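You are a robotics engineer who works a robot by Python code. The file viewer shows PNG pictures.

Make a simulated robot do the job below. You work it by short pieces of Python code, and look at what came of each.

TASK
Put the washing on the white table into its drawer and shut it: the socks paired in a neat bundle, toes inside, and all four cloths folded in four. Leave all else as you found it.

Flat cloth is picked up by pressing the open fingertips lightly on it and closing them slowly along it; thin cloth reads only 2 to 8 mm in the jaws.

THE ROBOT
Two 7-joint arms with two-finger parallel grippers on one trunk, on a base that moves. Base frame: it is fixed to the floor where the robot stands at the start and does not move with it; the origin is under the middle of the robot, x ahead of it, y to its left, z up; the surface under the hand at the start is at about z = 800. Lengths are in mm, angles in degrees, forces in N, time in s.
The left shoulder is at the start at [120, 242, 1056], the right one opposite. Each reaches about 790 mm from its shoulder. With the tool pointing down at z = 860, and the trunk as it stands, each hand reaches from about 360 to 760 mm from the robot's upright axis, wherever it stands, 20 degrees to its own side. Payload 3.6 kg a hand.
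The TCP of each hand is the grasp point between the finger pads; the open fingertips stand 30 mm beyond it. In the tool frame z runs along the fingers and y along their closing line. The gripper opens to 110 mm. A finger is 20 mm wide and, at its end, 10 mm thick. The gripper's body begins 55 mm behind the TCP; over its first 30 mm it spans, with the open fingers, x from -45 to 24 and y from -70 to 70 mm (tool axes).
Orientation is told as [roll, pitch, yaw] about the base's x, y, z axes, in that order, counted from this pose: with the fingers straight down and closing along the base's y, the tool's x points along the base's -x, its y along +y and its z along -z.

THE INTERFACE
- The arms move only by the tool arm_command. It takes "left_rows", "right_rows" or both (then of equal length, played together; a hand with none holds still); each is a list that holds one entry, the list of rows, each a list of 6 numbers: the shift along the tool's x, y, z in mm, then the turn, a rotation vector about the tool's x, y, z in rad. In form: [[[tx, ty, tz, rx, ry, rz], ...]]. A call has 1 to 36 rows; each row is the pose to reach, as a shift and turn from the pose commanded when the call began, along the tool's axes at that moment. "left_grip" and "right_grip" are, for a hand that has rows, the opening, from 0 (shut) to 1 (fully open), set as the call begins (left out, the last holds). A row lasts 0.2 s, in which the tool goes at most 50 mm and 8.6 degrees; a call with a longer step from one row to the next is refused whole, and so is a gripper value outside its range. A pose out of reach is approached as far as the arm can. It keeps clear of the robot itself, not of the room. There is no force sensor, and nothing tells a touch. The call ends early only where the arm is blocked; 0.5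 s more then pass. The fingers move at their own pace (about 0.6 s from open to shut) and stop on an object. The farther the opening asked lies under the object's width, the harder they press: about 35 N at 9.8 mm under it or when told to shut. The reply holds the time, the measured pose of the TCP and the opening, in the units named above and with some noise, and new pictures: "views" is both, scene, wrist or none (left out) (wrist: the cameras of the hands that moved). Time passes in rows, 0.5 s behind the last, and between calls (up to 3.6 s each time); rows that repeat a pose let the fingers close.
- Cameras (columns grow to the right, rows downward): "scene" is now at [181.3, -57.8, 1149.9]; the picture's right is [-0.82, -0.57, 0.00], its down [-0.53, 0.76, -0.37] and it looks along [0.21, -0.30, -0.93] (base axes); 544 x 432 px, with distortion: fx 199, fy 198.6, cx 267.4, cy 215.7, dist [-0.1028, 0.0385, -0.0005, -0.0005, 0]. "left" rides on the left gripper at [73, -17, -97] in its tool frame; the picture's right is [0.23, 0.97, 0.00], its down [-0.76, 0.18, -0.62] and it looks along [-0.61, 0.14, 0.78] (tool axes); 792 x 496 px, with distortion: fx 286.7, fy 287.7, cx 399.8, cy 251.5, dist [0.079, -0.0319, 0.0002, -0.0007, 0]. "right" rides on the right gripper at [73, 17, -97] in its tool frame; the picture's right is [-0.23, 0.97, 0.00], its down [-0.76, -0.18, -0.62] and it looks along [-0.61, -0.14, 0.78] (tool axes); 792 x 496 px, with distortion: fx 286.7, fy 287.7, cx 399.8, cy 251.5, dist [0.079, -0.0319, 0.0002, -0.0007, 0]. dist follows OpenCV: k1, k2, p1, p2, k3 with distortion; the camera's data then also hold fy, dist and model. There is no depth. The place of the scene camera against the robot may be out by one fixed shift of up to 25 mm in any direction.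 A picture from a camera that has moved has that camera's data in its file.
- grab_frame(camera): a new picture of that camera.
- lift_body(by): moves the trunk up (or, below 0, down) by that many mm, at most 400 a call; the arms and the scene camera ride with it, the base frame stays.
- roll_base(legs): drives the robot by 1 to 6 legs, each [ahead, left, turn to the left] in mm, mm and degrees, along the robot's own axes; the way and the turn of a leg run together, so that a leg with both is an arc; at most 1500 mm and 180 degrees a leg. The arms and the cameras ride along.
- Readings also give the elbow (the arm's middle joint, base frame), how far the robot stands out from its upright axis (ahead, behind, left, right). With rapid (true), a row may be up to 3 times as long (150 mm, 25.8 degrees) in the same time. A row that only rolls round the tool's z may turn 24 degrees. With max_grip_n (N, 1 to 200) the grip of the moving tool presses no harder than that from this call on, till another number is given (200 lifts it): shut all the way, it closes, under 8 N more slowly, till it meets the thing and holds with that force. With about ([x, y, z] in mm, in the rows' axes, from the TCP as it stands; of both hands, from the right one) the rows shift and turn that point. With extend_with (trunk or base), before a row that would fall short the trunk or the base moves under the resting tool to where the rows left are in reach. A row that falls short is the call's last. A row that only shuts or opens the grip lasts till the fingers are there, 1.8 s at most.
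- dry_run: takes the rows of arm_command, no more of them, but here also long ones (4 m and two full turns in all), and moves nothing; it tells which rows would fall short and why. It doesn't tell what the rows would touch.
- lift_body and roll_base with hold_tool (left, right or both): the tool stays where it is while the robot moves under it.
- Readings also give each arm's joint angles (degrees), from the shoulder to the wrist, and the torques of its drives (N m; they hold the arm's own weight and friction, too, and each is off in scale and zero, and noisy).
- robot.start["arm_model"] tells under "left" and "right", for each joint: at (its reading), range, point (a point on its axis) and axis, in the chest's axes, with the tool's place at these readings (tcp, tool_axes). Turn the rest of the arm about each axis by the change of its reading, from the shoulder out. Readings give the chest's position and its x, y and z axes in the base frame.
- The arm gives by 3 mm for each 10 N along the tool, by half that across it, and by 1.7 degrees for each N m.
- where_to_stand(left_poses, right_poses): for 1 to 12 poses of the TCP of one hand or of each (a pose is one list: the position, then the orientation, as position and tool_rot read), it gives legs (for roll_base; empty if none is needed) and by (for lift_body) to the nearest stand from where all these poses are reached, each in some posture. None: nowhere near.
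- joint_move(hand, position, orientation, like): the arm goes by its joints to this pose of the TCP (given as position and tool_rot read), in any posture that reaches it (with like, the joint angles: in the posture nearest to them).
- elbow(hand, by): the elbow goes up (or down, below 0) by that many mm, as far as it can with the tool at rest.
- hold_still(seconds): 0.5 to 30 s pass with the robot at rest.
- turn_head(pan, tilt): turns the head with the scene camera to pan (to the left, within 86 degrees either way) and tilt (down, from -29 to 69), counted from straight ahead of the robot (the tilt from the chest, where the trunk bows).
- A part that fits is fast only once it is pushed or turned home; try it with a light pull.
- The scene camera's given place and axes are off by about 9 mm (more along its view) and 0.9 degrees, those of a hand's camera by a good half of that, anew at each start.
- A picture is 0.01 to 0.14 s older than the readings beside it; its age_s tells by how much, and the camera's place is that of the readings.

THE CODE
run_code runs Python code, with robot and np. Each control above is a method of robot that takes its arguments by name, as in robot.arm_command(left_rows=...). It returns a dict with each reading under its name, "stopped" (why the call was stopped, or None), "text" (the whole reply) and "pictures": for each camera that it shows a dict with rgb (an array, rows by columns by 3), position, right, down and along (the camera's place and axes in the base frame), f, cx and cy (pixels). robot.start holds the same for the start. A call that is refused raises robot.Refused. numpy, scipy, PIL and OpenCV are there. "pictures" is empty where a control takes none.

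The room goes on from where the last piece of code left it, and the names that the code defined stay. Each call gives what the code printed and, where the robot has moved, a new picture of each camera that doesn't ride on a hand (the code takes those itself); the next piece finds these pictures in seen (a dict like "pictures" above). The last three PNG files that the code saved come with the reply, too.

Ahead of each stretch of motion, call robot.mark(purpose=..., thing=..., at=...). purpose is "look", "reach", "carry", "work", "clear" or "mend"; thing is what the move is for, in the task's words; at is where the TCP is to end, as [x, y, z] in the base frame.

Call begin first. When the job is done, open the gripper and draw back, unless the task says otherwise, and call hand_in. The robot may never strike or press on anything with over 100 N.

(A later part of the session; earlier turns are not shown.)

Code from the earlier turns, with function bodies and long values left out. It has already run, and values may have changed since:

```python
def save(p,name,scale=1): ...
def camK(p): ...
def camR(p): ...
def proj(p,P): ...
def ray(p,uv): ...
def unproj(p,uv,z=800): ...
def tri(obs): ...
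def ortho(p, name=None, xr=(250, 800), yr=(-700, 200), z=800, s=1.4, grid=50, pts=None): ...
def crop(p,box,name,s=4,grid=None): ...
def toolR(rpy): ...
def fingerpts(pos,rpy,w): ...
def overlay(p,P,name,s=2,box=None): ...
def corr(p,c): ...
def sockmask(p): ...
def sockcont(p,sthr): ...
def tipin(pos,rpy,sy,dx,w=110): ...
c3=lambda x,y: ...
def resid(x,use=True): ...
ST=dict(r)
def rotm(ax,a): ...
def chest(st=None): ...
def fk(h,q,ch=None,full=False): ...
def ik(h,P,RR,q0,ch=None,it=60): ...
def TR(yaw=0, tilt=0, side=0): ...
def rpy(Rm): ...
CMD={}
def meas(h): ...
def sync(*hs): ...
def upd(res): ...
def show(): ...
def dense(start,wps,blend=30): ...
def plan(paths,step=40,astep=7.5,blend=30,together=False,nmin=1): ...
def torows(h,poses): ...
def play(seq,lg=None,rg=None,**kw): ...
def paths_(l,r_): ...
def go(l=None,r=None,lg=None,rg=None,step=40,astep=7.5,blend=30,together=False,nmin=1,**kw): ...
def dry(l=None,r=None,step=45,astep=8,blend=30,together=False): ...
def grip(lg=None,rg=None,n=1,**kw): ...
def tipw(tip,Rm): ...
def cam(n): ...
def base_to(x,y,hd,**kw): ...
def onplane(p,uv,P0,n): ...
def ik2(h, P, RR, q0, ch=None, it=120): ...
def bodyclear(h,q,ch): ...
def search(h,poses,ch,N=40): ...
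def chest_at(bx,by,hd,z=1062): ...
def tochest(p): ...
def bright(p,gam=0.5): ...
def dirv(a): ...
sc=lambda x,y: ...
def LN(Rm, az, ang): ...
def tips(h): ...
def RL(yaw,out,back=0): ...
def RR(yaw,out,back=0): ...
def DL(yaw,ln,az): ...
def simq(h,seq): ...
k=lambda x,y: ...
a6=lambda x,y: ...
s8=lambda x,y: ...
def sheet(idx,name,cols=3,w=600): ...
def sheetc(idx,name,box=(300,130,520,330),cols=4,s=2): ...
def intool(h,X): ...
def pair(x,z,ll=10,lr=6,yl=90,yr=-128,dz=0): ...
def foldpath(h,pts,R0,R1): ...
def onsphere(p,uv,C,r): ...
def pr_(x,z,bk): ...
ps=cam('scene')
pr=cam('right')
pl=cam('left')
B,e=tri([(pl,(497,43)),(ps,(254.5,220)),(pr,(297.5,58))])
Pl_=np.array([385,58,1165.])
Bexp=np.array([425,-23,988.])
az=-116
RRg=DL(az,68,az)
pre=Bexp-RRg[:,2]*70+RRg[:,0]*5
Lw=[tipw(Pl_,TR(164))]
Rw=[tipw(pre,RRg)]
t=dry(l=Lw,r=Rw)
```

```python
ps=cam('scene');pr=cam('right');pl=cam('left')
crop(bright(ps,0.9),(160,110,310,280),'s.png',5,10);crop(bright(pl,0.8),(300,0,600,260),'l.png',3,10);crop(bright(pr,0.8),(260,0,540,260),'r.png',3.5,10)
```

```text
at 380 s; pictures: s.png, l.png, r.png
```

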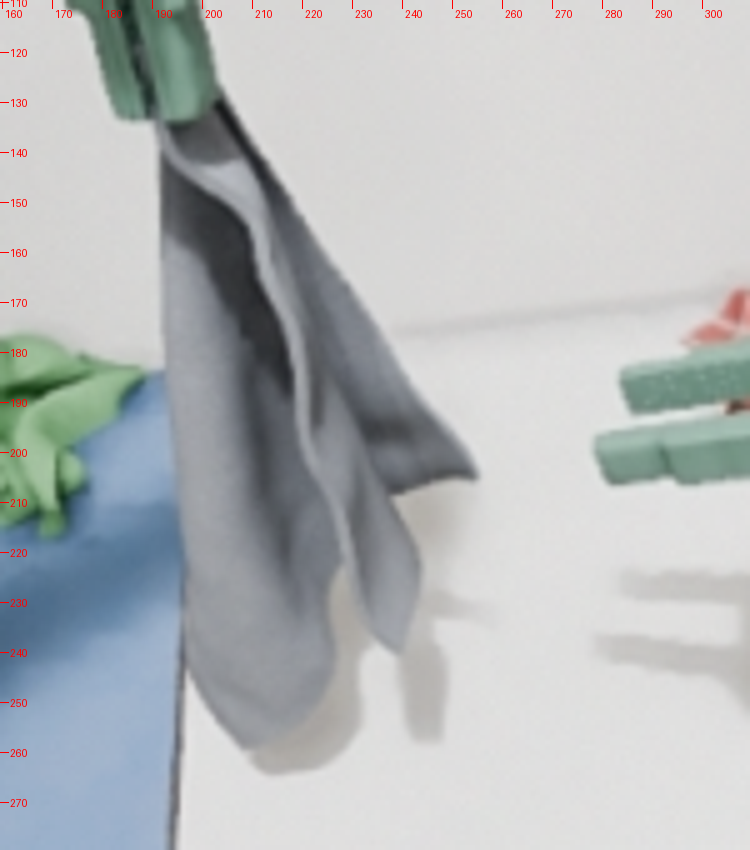

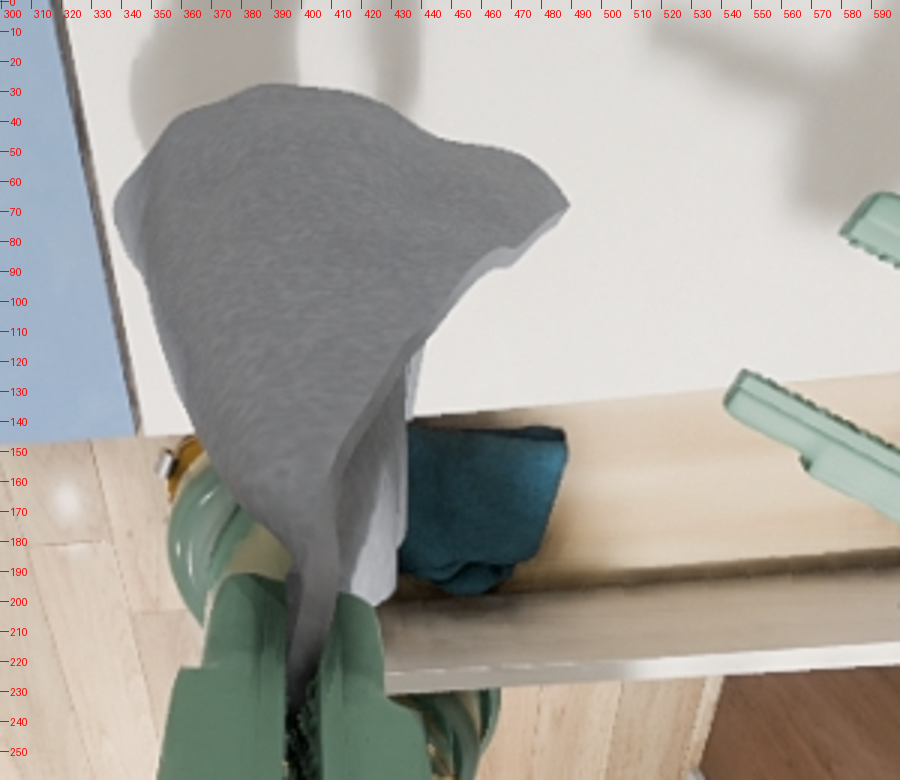

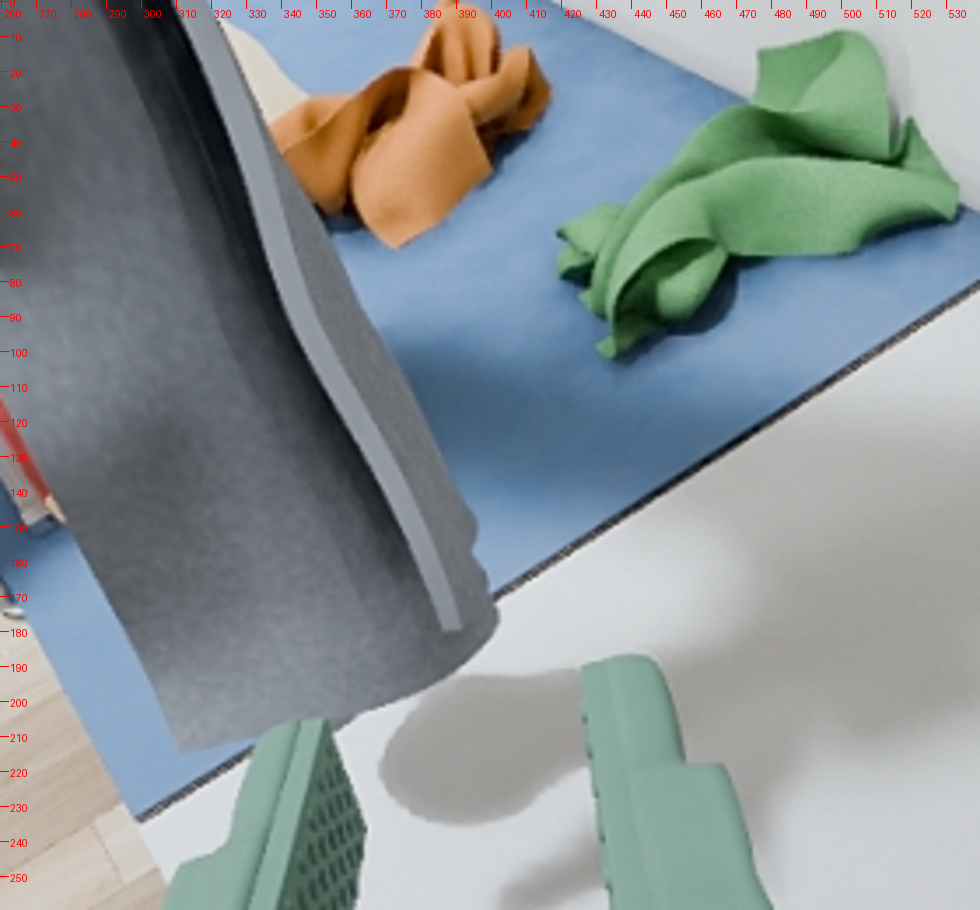

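```python
B,e=tri([(pl,(489,68)),(ps,(255,205)),(pr,(389,179))]);print('B',B.round(1),np.round(e,1))
B2,e=tri([(ps,(255,205)),(pr,(389,179))]);print('B',B2.round(1),np.round(e,1))
print('edge',*[np.round(v,1) for v in tri([(pl,(468,50)),(ps,(246,205.5))])])
B=(B+B2)/2
az=-112;RRg=DL(az,68,az)
tgt=B+RRg[:,2]*20+RRg[:,0]*11
robot.mark(purpose='reach',thing='grey cloth',at=[float(v) for v in tgt-30*RRg[:,2]])
t=dry(r=[tipw(tgt,RRg)],step=24)
if 'every row' in t:
    go(r=[tipw(tgt,RRg)],step=24);show()
    ps=cam('scene');pr=cam('right');pl=cam('left')
    crop(bright(ps,0.9),(200,160,310,260),'s.png',6,10);crop(bright(pr,0.8),(290,100,500,310),'r.png',3.5,10);crop(bright(pl,0.8),(400,0,560,140),'l.png',4,10)
```

```text
B [418.7 -24.2 982.5] [2.1 3.2 3.1]
B [417.2 -23.8 983.2] [2.9 2.9]
edge [432.7  -7.3 968. ] [1.1 1.1]
5 rows: every row is in reach
l [ 385.8   55.6 1192.7] [ -0.4   0.1 164.3] w 3.1 d [ 0.8 -2.4 -2.3] q [ 149.    8. -117.   79.  -73.  105.    7.] el [ 208.  289. 1379.]
r [416.7 -31.  996.2] [   0.6   67.9 -111.6] w 33.7 d [ 0.7 -2.2 -0.6] q [ 112.   46. -122.  116.  -68.   -3.  -23.] el [ 226. -425. 1184.]
t 381.5 base [-90.9, 22.5, 0.2] chest [-25.6, 21.6, 1155.7] out [576.0, 324.0, 335.0, 524.0]
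at 382 s; pictures: scene, s.png, r.png, l.png
```

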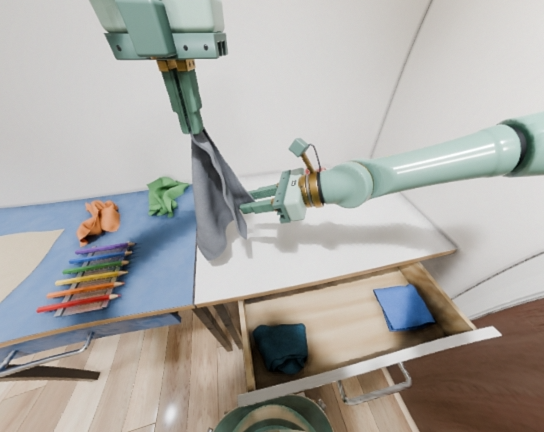

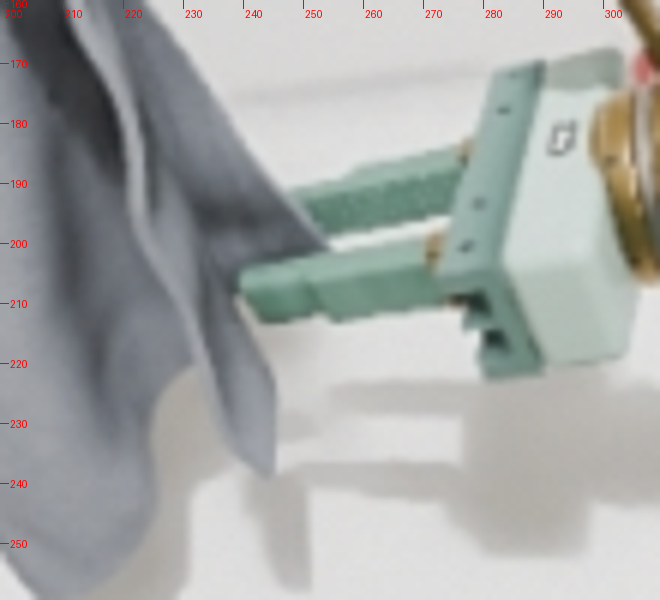

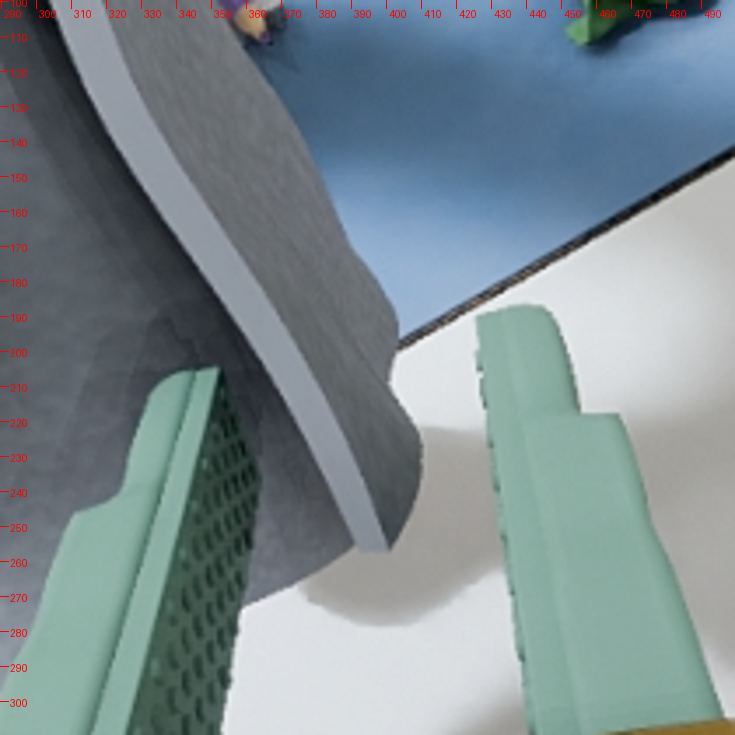

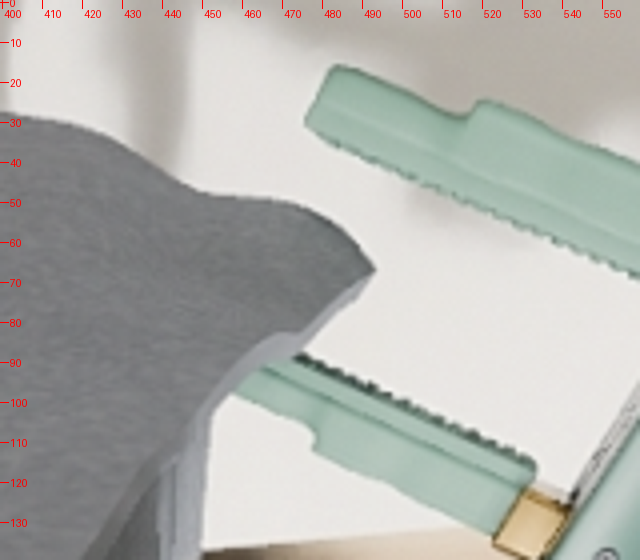

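```python
X,e=tri([(pl,(493,67)),(pr,(396,256))]);print('tip in tool',intool('right',X).round(1),e)
grip(rg=0,max_grip_n=25);print(ST['right_grip_width'])
robot.mark(purpose='work',thing='grey cloth',at=[335,-128,1075])
Lw=[tipw([365,80,1140],RL(127,4)),tipw([335,90,1044],RL(90,9))]
Rw=[tipw([385,-68,1062],DL(-101,42,-101)),tipw([335,-128,1042],RR(-90,16))]
t=dry(l=Lw,r=Rw,together=True)
if 'every row' in t and ST['right_grip_width']>2:
    go(l=Lw,r=Rw,together=True,step=35,astep=8.3);show()
    ps=cam('scene');pr=cam('right');pl=cam('left')
    crop(bright(ps,0.9),(160,160,350,320),'s.png',5,10);save(bright(pl,0.8),'l.png',1);save(bright(pr,0.8),'r.png',1)
```

```text
tip in tool [-2.8  2.3  7.7] [0.6718940006071425, 0.6718940006071398]
3.2
11 rows: every row is in reach
l [ 334.7   94.7 1071. ] [ 0.1  9.1 90.5] w 3.1 d [-0.3  0.  -2.6] q [ 137.   28. -112.  112.  -82.   81.  -40.] el [ 231.  389. 1309.]
r [ 335.5 -134.7 1070.8] [  0.3  15.8 -90.2] w 3.2 d [ 0.5  1.6 -0. ] q [ 145.   45. -124.  119.  -76.   74.  -52.] el [ 174. -426. 1304.]
t 387.1 base [-90.9, 22.5, 0.2] chest [-26.4, 21.8, 1153.5] out [485.0, 324.0, 433.0, 521.0]
at 387 s; pictures: scene, s.png, l.png, r.png
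```

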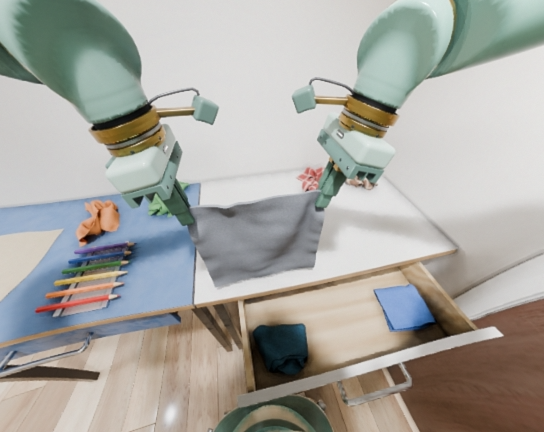

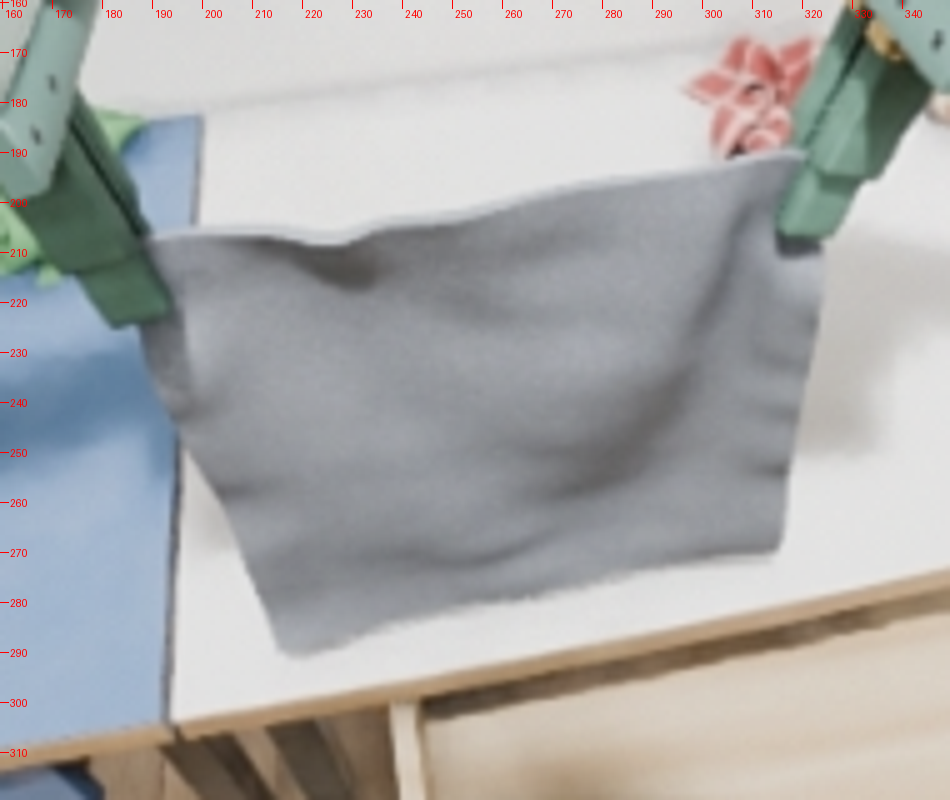

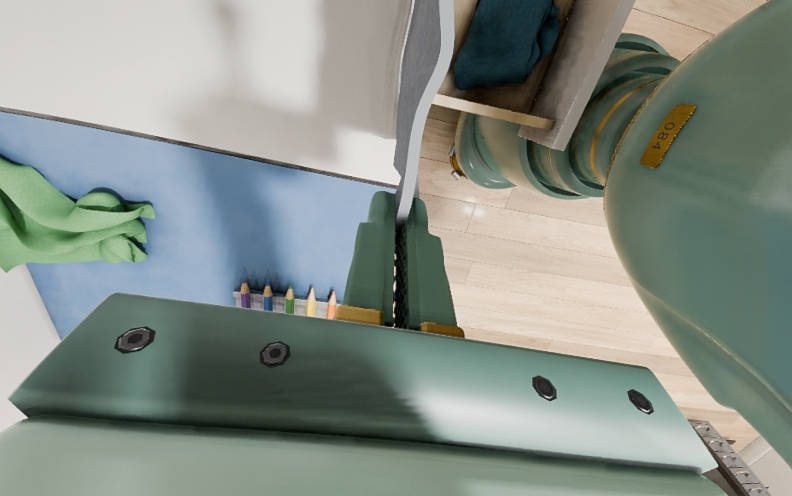

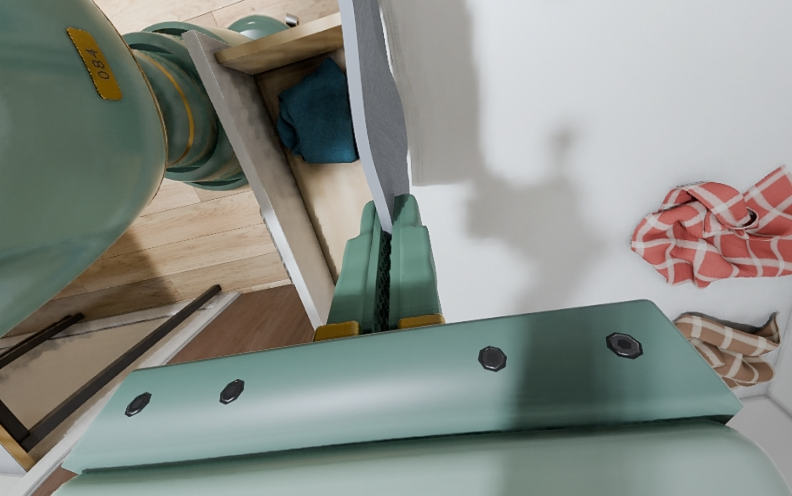

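```python
robot.mark(purpose='work',thing='grey cloth',at=[545,96,922])
def pr_(x,z,bk): return tipw([x,92,z+2],RL(90,9,bk)),tipw([x,-131,z],RR(-90,16,bk))
W=[pr_(350,1018,0),pr_(435,992,0),pr_(500,945,2),pr_(548,896,5)]
Lw=[w[0] for w in W];Rw=[w[1] for w in W]
t=dry(l=Lw,r=Rw,together=True)
if 'every row' in t:
    go(l=Lw,r=Rw,together=True,step=26,blend=20);show()
    ps=cam('scene');pr=cam('right');pl=cam('left')
    ortho(ps,'s.png',xr=(290,620),yr=(-200,160),z=802,s=2.5,grid=20);ortho(pl,'l.png',xr=(290,620),yr=(-200,160),z=802,s=2.5,grid=20);ortho(pr,'r.png',xr=(290,620),yr=(-200,160),z=802,s=2.5,grid=20)
```

```text
7 rows: every row is in reach
l [545.7  98.1 926.3] [-5.2  8.6 89.4] w 3.1 d [ 0.3  1.4 -1.2] q [ 109.   10. -118.   57.  -86.   75.  -71.] el [ 302.  291. 1184.]
r [ 545.9 -138.4  924.4] [  5.3  16.  -88.6] w 3.2 d [ 0.4  0.9 -0.3] q [ 112.   24. -122.   65.  -74.   68.  -80.] el [ 286. -323. 1192.]
t 390.2 base [-90.9, 22.5, 0.2] chest [-24.8, 22.7, 1155.5] out [687.0, 324.0, 347.0, 426.0]
at 390 s; pictures: scene, s.png, l.png, r.png
```

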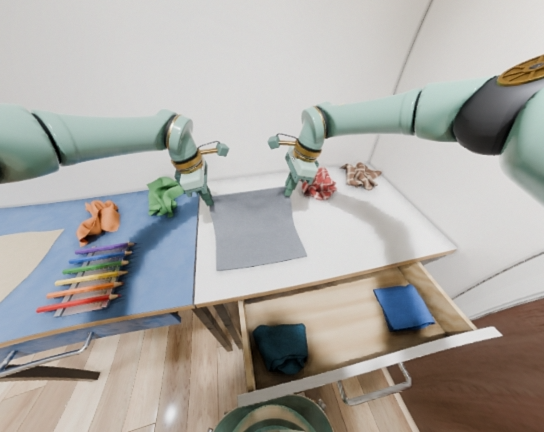

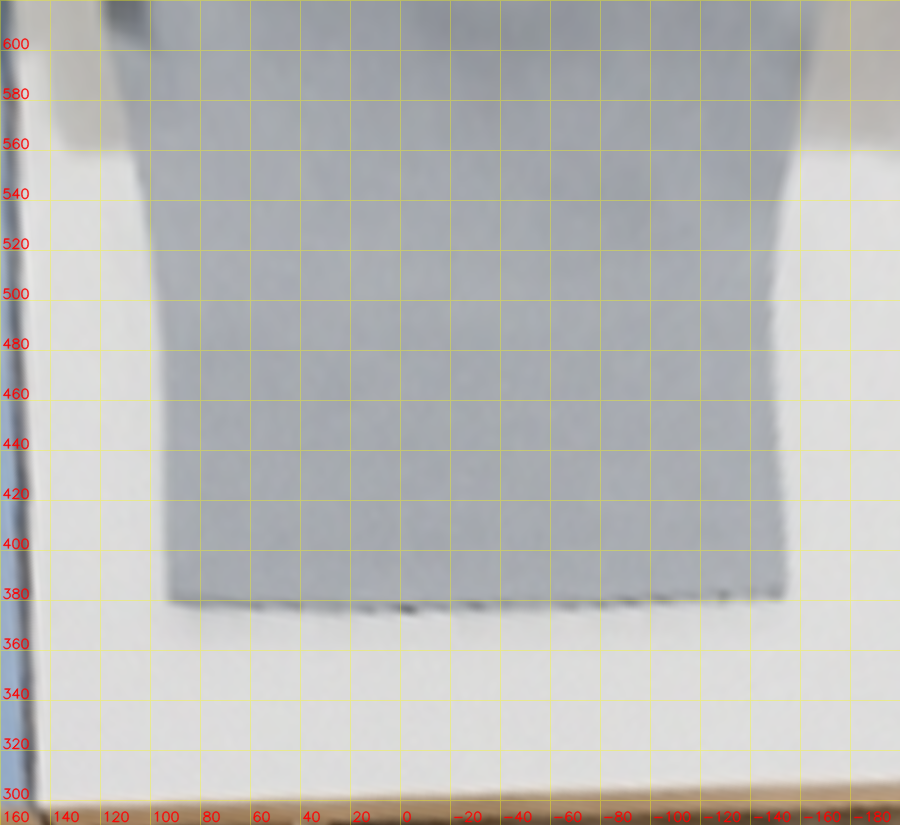

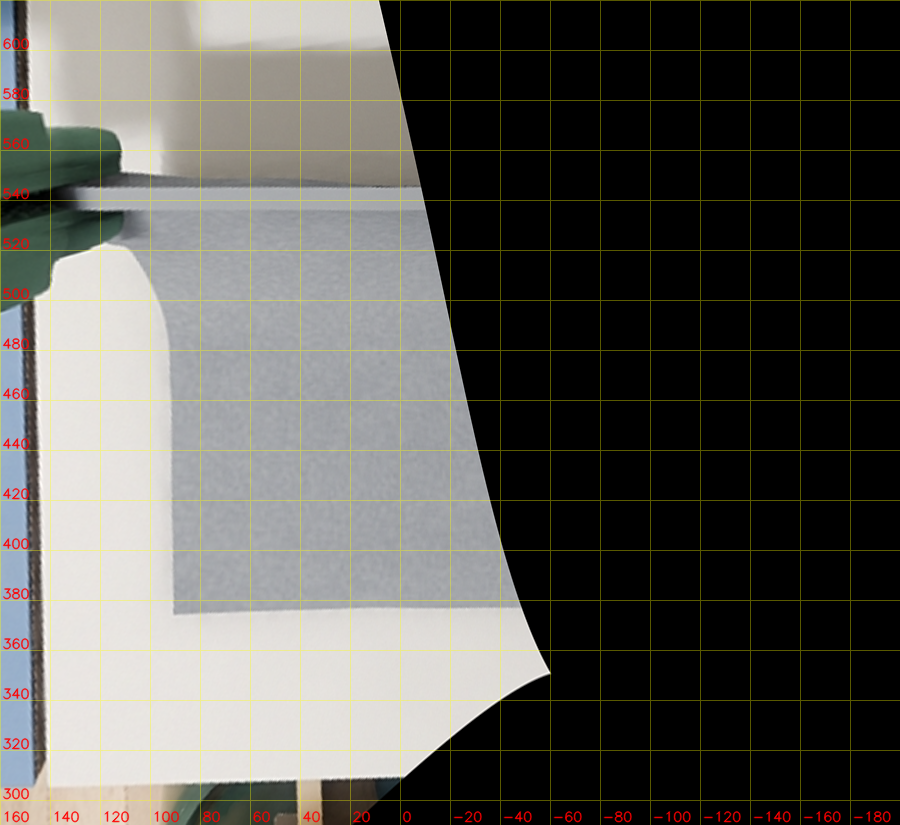

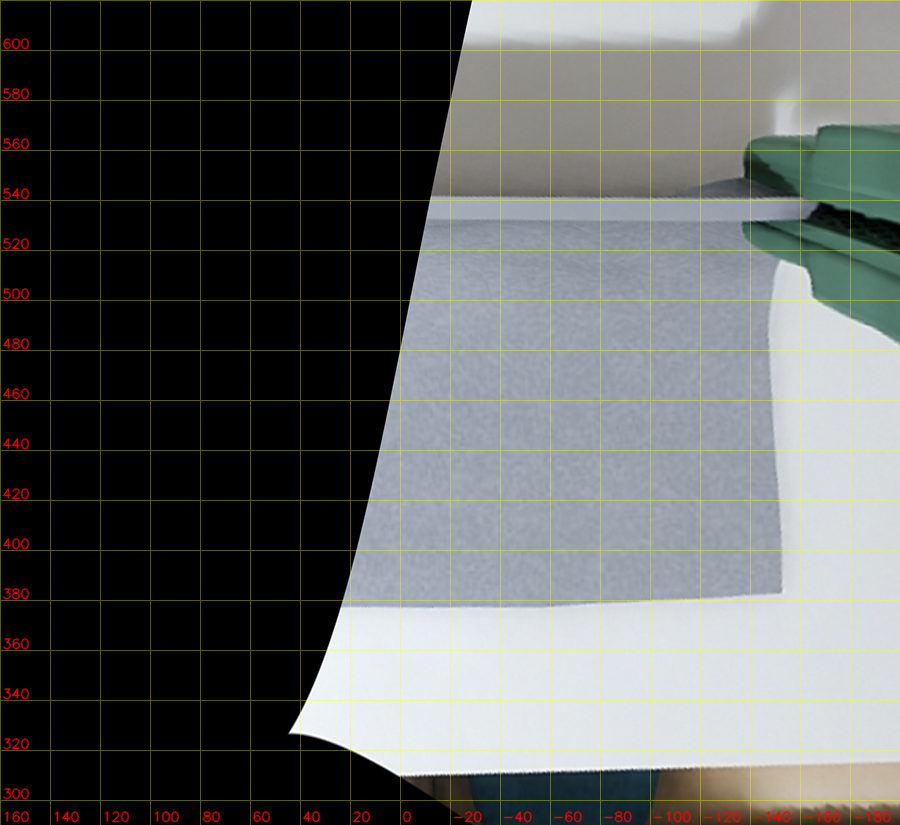

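```python
robot.mark(purpose='work',thing='grey cloth',at=[392,87,845])
Lp=[[505,88,897],[455,85,884],[420,83,853],[407,82,820]]
Rp=[[510,-136,894],[462,-140,881],[430,-142,852],[417,-143,820]]
Lw=foldpath('left',Lp,CMD['left'][1],DL(72,33,162));Rw=foldpath('right',Rp,CMD['right'][1],DL(-72,33,-157))
t=dry(l=Lw,r=Rw,together=True,step=24)
if 'every row' in t:
    go(l=Lw,r=Rw,together=True,step=24,blend=20);show()
    ps=cam('scene');pr=cam('right');pl=cam('left')
    ortho(ps,'s.png',xr=(330,560),yr=(-200,160),z=808,s=2.5,grid=20);save(pl,'l.png',1);save(pr,'r.png',1)
```

```text
9 rows: every row is in reach
l [391.6  84.4 845.3] [-33.1   0.   72.1] w 3.1 d [ 0.1 -2.6  0.1] q [ 112.   16. -134.  117. -158.   60.    3.] el [ 295.  334. 1196.]
r [ 402.3 -147.5  845.8] [ 32.9   2.8 -71.4] w 3.1 d [0.3 1.9 0.6] q [ 104.   46. -126.  121. -158.   55.  -21.] el [ 233. -424. 1154.]
t 392.9 base [-90.9, 22.5, 0.2] chest [-24.8, 22.4, 1155.6] out [520.0, 324.0, 378.0, 523.0]
at 393 s; pictures: scene, s.png, l.png, r.png
```

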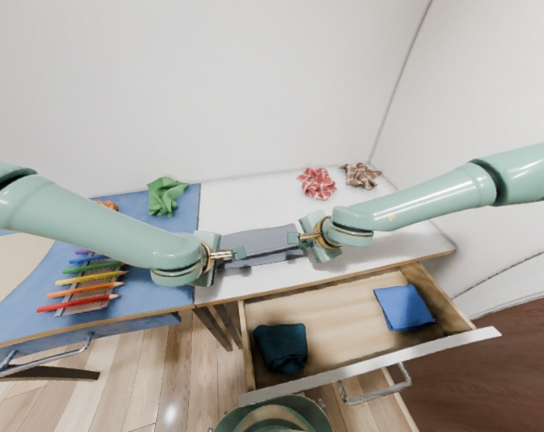

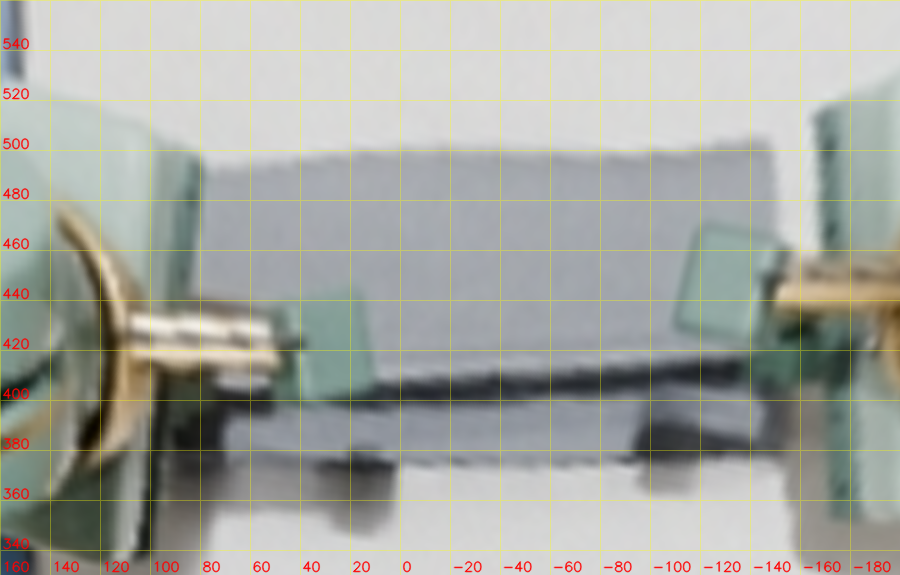

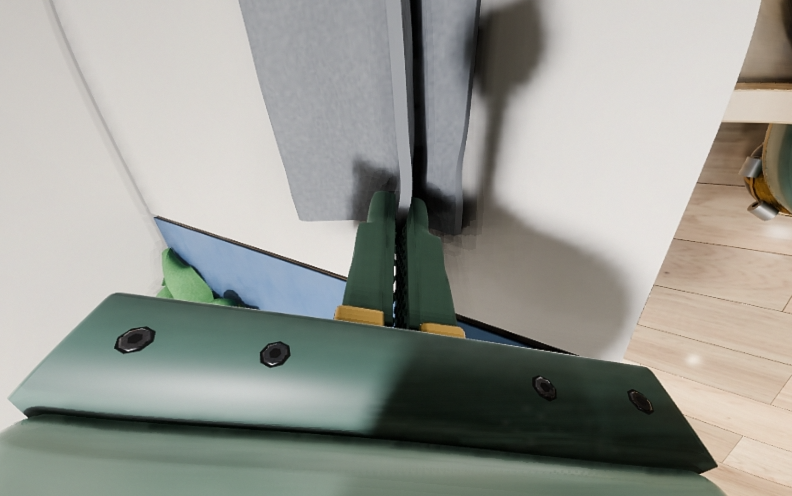

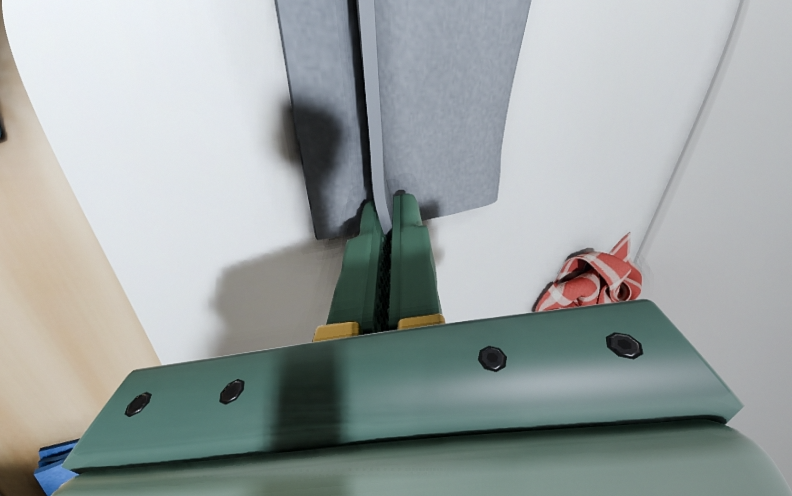

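```python
RLf=CMD['left'][1];RRf=CMD['right'][1]
robot.mark(purpose='clear',thing='grey cloth',at=[410,-45,925])
go(l=[tipw([409,83,823],RLf)],r=[tipw([417,-143,823],RRf)],lg=27,rg=27,max_grip_n=100,nmin=2)
Lw=[tipw([385,98,829],RLf),tipw([375,140,862],DL(72,24,150)),tipw([385,205,920],DL(85,10,130))]
Rw=[tipw([391,-157,829],RRf),tipw([388,-165,864],DL(-52,22,-155)),tipw([415,-55,895],TR(-8))]
t=dry(l=Lw,r=Rw,together=True)
if 'every row' in t:
    go(l=Lw,r=Rw,together=True,step=32,blend=12,astep=8.3);show()
    ps=cam('scene');pr=cam('right')
    save(pr,'r.png',1.2);ortho(pr,'o.png',xr=(330,550),yr=(-200,160),z=805,s=3,grid=20);ortho(ps,'o2.png',xr=(330,550),yr=(-200,160),z=805,s=3,grid=20)
```

```text
11 rows: every row is in reach
l [379.7 209.  947.9] [-7.5  6.6 84.6] w 27.0 d [-2.   0.  -1.6] q [ 128.   42. -127.  116. -100.   66.  -47.] el [ 216.  458. 1250.]
r [414.9 -54.3 924.9] [-0.1 -0.3 -7.9] w 26.8 d [-0.1  0.7 -0.1] q [ 120.   17. -122.   94.  -93.   75. -125.] el [ 289. -287. 1234.]
t 396.5 base [-90.9, 22.5, 0.2] chest [-25.8, 22.2, 1152.2] out [564.0, 324.0, 510.0, 382.0]
at 396 s; pictures: scene, r.png, o.png, o2.png
```

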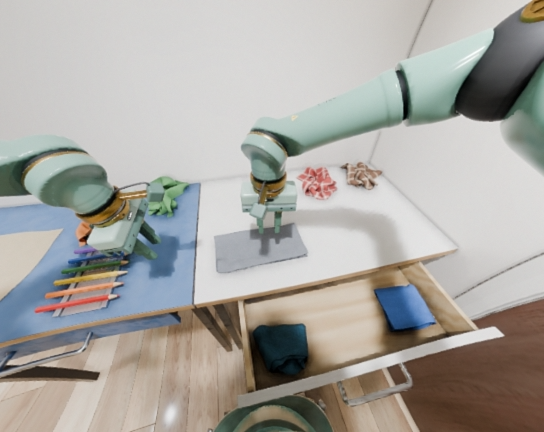

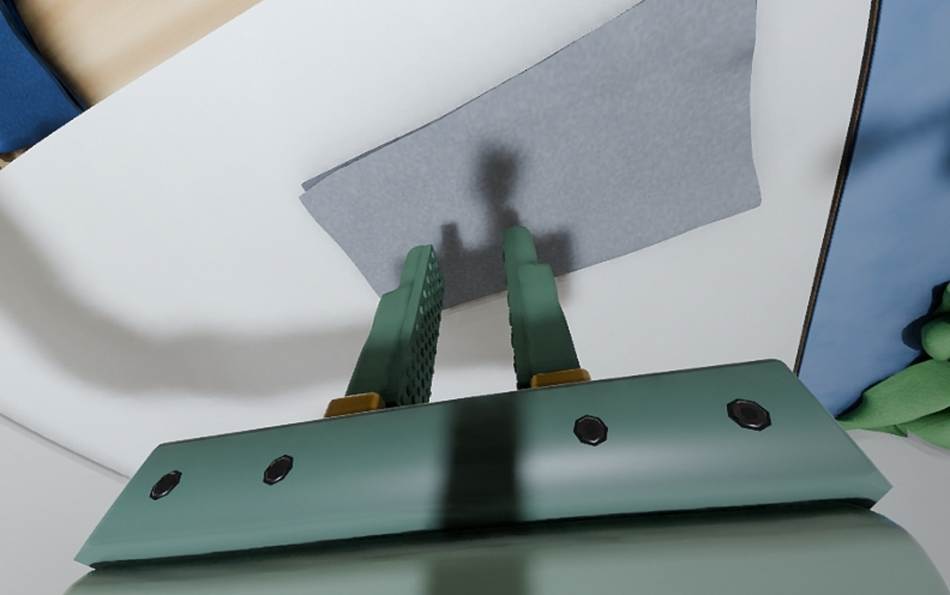

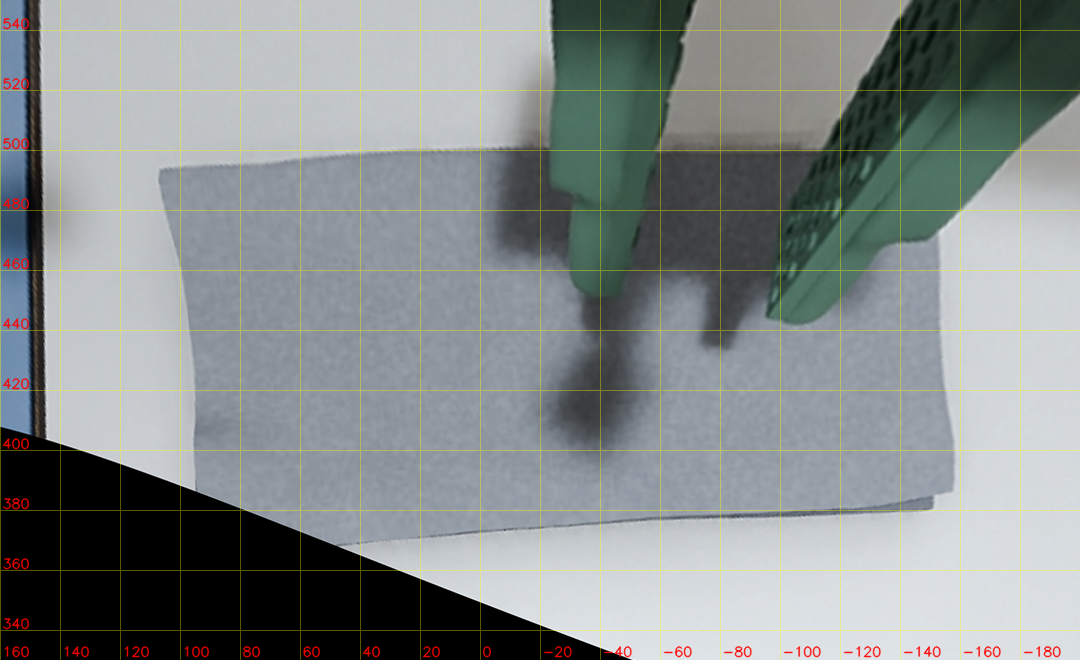

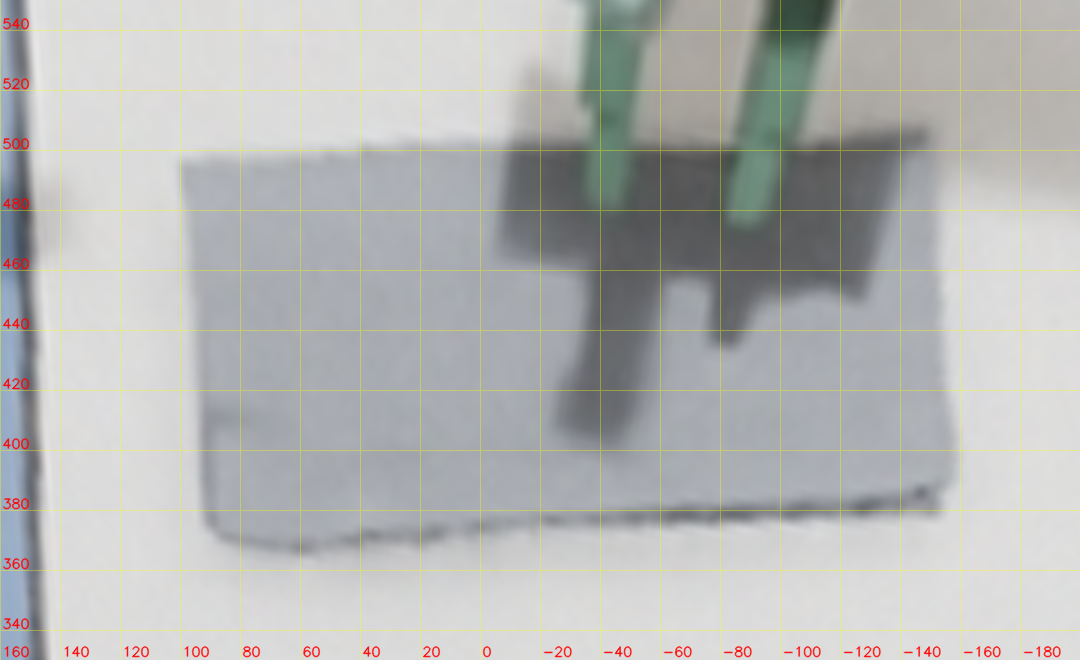

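```python
ps=cam('scene');pr=cam('right');pl=cam('left')
def contrast(p,lo,hi):
    q=dict(p);q['rgb']=np.clip((np.asarray(p['rgb']).astype(float)-lo)*255/(hi-lo),0,255).astype(np.uint8);return q
crop(contrast(ps,100,230),(205,240,255,285),'s.png',16,5);crop(contrast(pr,80,220),(500,0,660,100),'r.png',6,10);save(pl,'l.png',1)
```

```text
at 396 s; pictures: s.png, r.png, l.png
```

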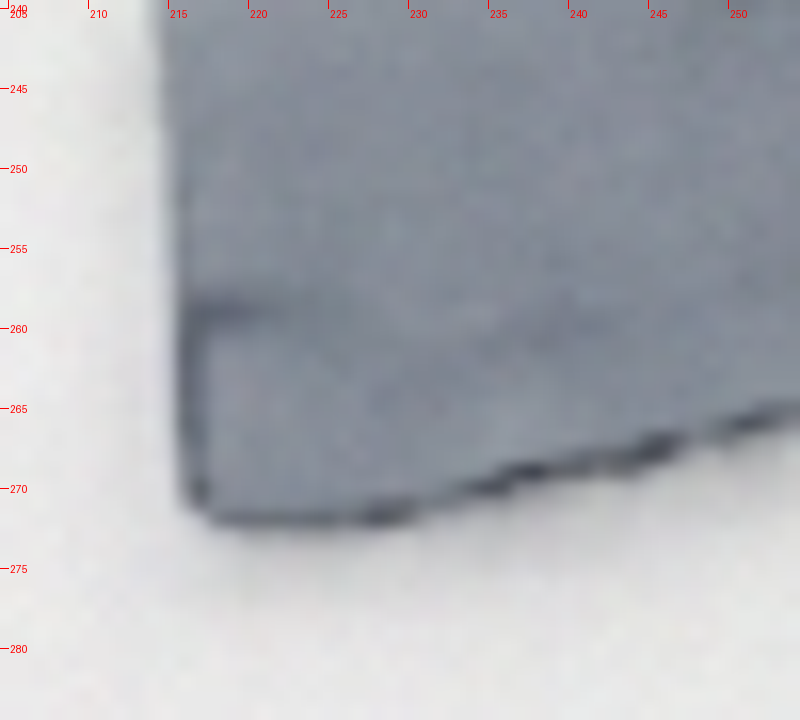

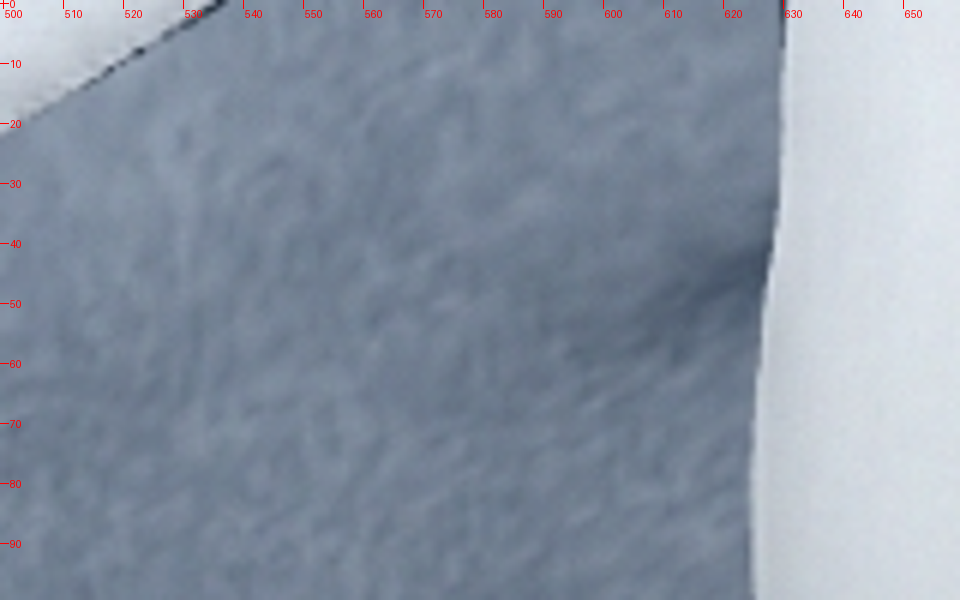

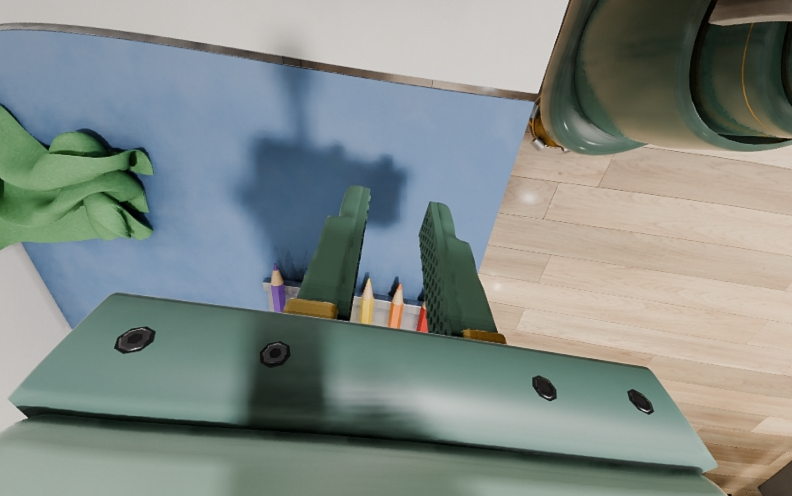

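```python
sync()
Rp_=TR(3);cx,cy=432,-29.5
robot.mark(purpose='reach',thing='grey cloth',at=[cx,cy,832])
go(r=[tipw([cx,cy,826],Rp_),tipw([cx,cy,802],Rp_)],rg=60,step=[30,14],blend=10,max_grip_n=100);show()
pr=cam('right');ortho(pr,'o.png',xr=(330,550),yr=(-200,160),z=806,s=3,grid=20)
```

```text
l [379.2 209.2 947.7] [-7.6  6.6 84.6] w 27.0 d [-0.5  0.2 -0.2] q [ 128.   42. -127.  116. -100.   66.  -47.] el [ 216.  458. 1250.]
r [431.5 -27.8 837. ] [ 0.1 -0.1  3. ] w 60.1 d [-0.5  1.7  5. ] q [ 107.   10. -124.   82.  -96.   69. -135.] el [ 306. -246. 1172.]
t 398.1 base [-91.0, 22.4, 0.2] chest [-24.6, 22.1, 1152.6] out [581.0, 324.0, 510.0, 344.0]
at 398 s; pictures: scene, o.png
```

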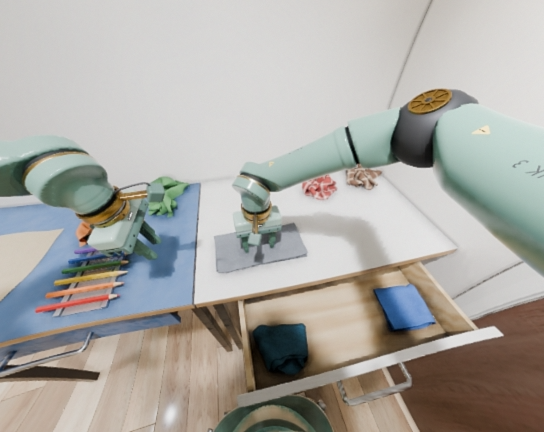

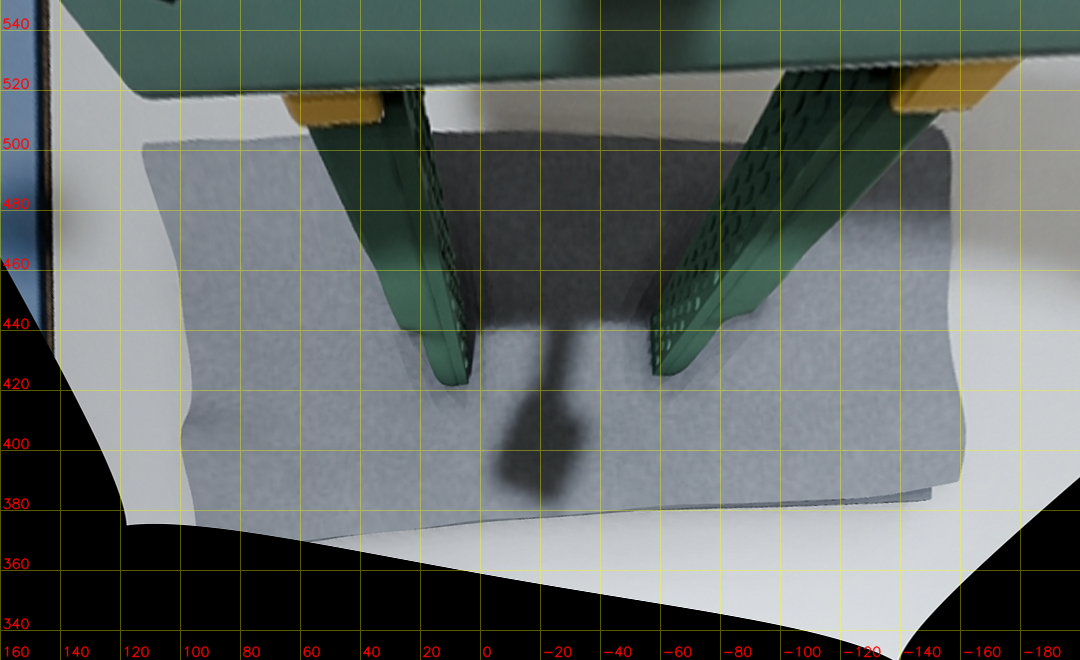

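```python
grip(rg=0,max_grip_n=7.5);print(ST['right_grip_width'])
grip(rg=0,max_grip_n=25);print(ST['right_grip_width'])
pr=cam('right');ps=cam('scene');save(bright(pr,0.8),'r.png',1.3);crop(ps,(205,200,325,290),'s.png',7,10)
```

```text
22.2
11.9
at 402 s; pictures: scene, r.png, s.png
```

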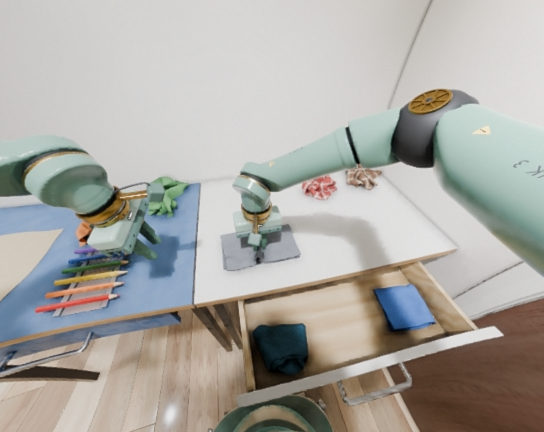

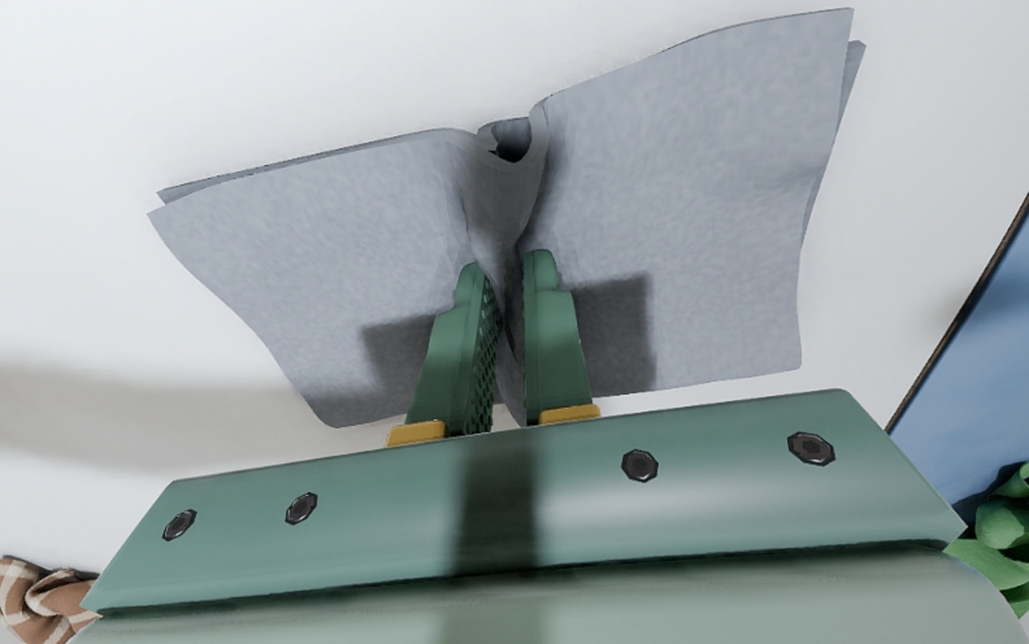

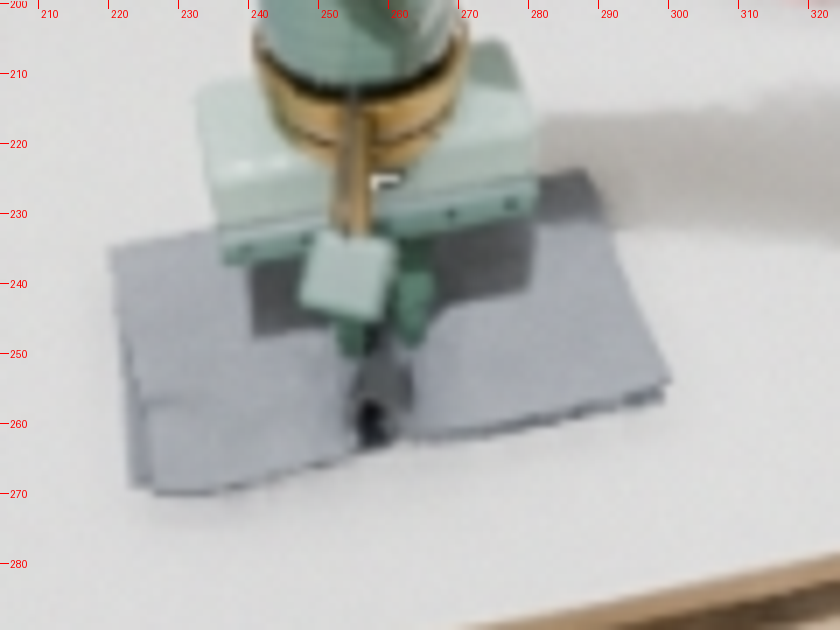

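```python
robot.mark(purpose='work',thing='grey cloth',at=[420,-40,965])
go(r=[tipw([cx,cy,850],Rp_)],step=20);print(ST['right_grip_width'])
pr=cam('right');ps=cam('scene');save(bright(pr,0.8),'r0.png',1)
if ST['right_grip_width']>8:
    go(r=[tipw([425,-38,935],TR(2))],step=28)
show()
pr=cam('right');ps=cam('scene');crop(bright(pr,0.8),(260,0,540,320),'r.png',3,10);crop(bright(ps,0.9),(210,180,320,290),'s.png',8,10)
```

```text
10.9
l [379.5 207.7 947. ] [-7.5  6.6 84.6] w 27.0 d [-0.2 -1.3 -0.9] q [ 128.   42. -127.  116. -100.   66.  -47.] el [ 216.  458. 1250.]
r [425.9 -39.1 964.1] [-0.1  0.3  1.6] w 10.8 d [ 0.9 -1.1 -0.9] q [ 123.   14. -121.   90.  -88.   80. -140.] el [ 285. -269. 1257.]
t 404.5 base [-90.9, 22.5, 0.2] chest [-26.1, 22.4, 1152.9] out [575.0, 324.0, 510.0, 367.0]
at 405 s; pictures: scene, r0.png, r.png, s.png
```

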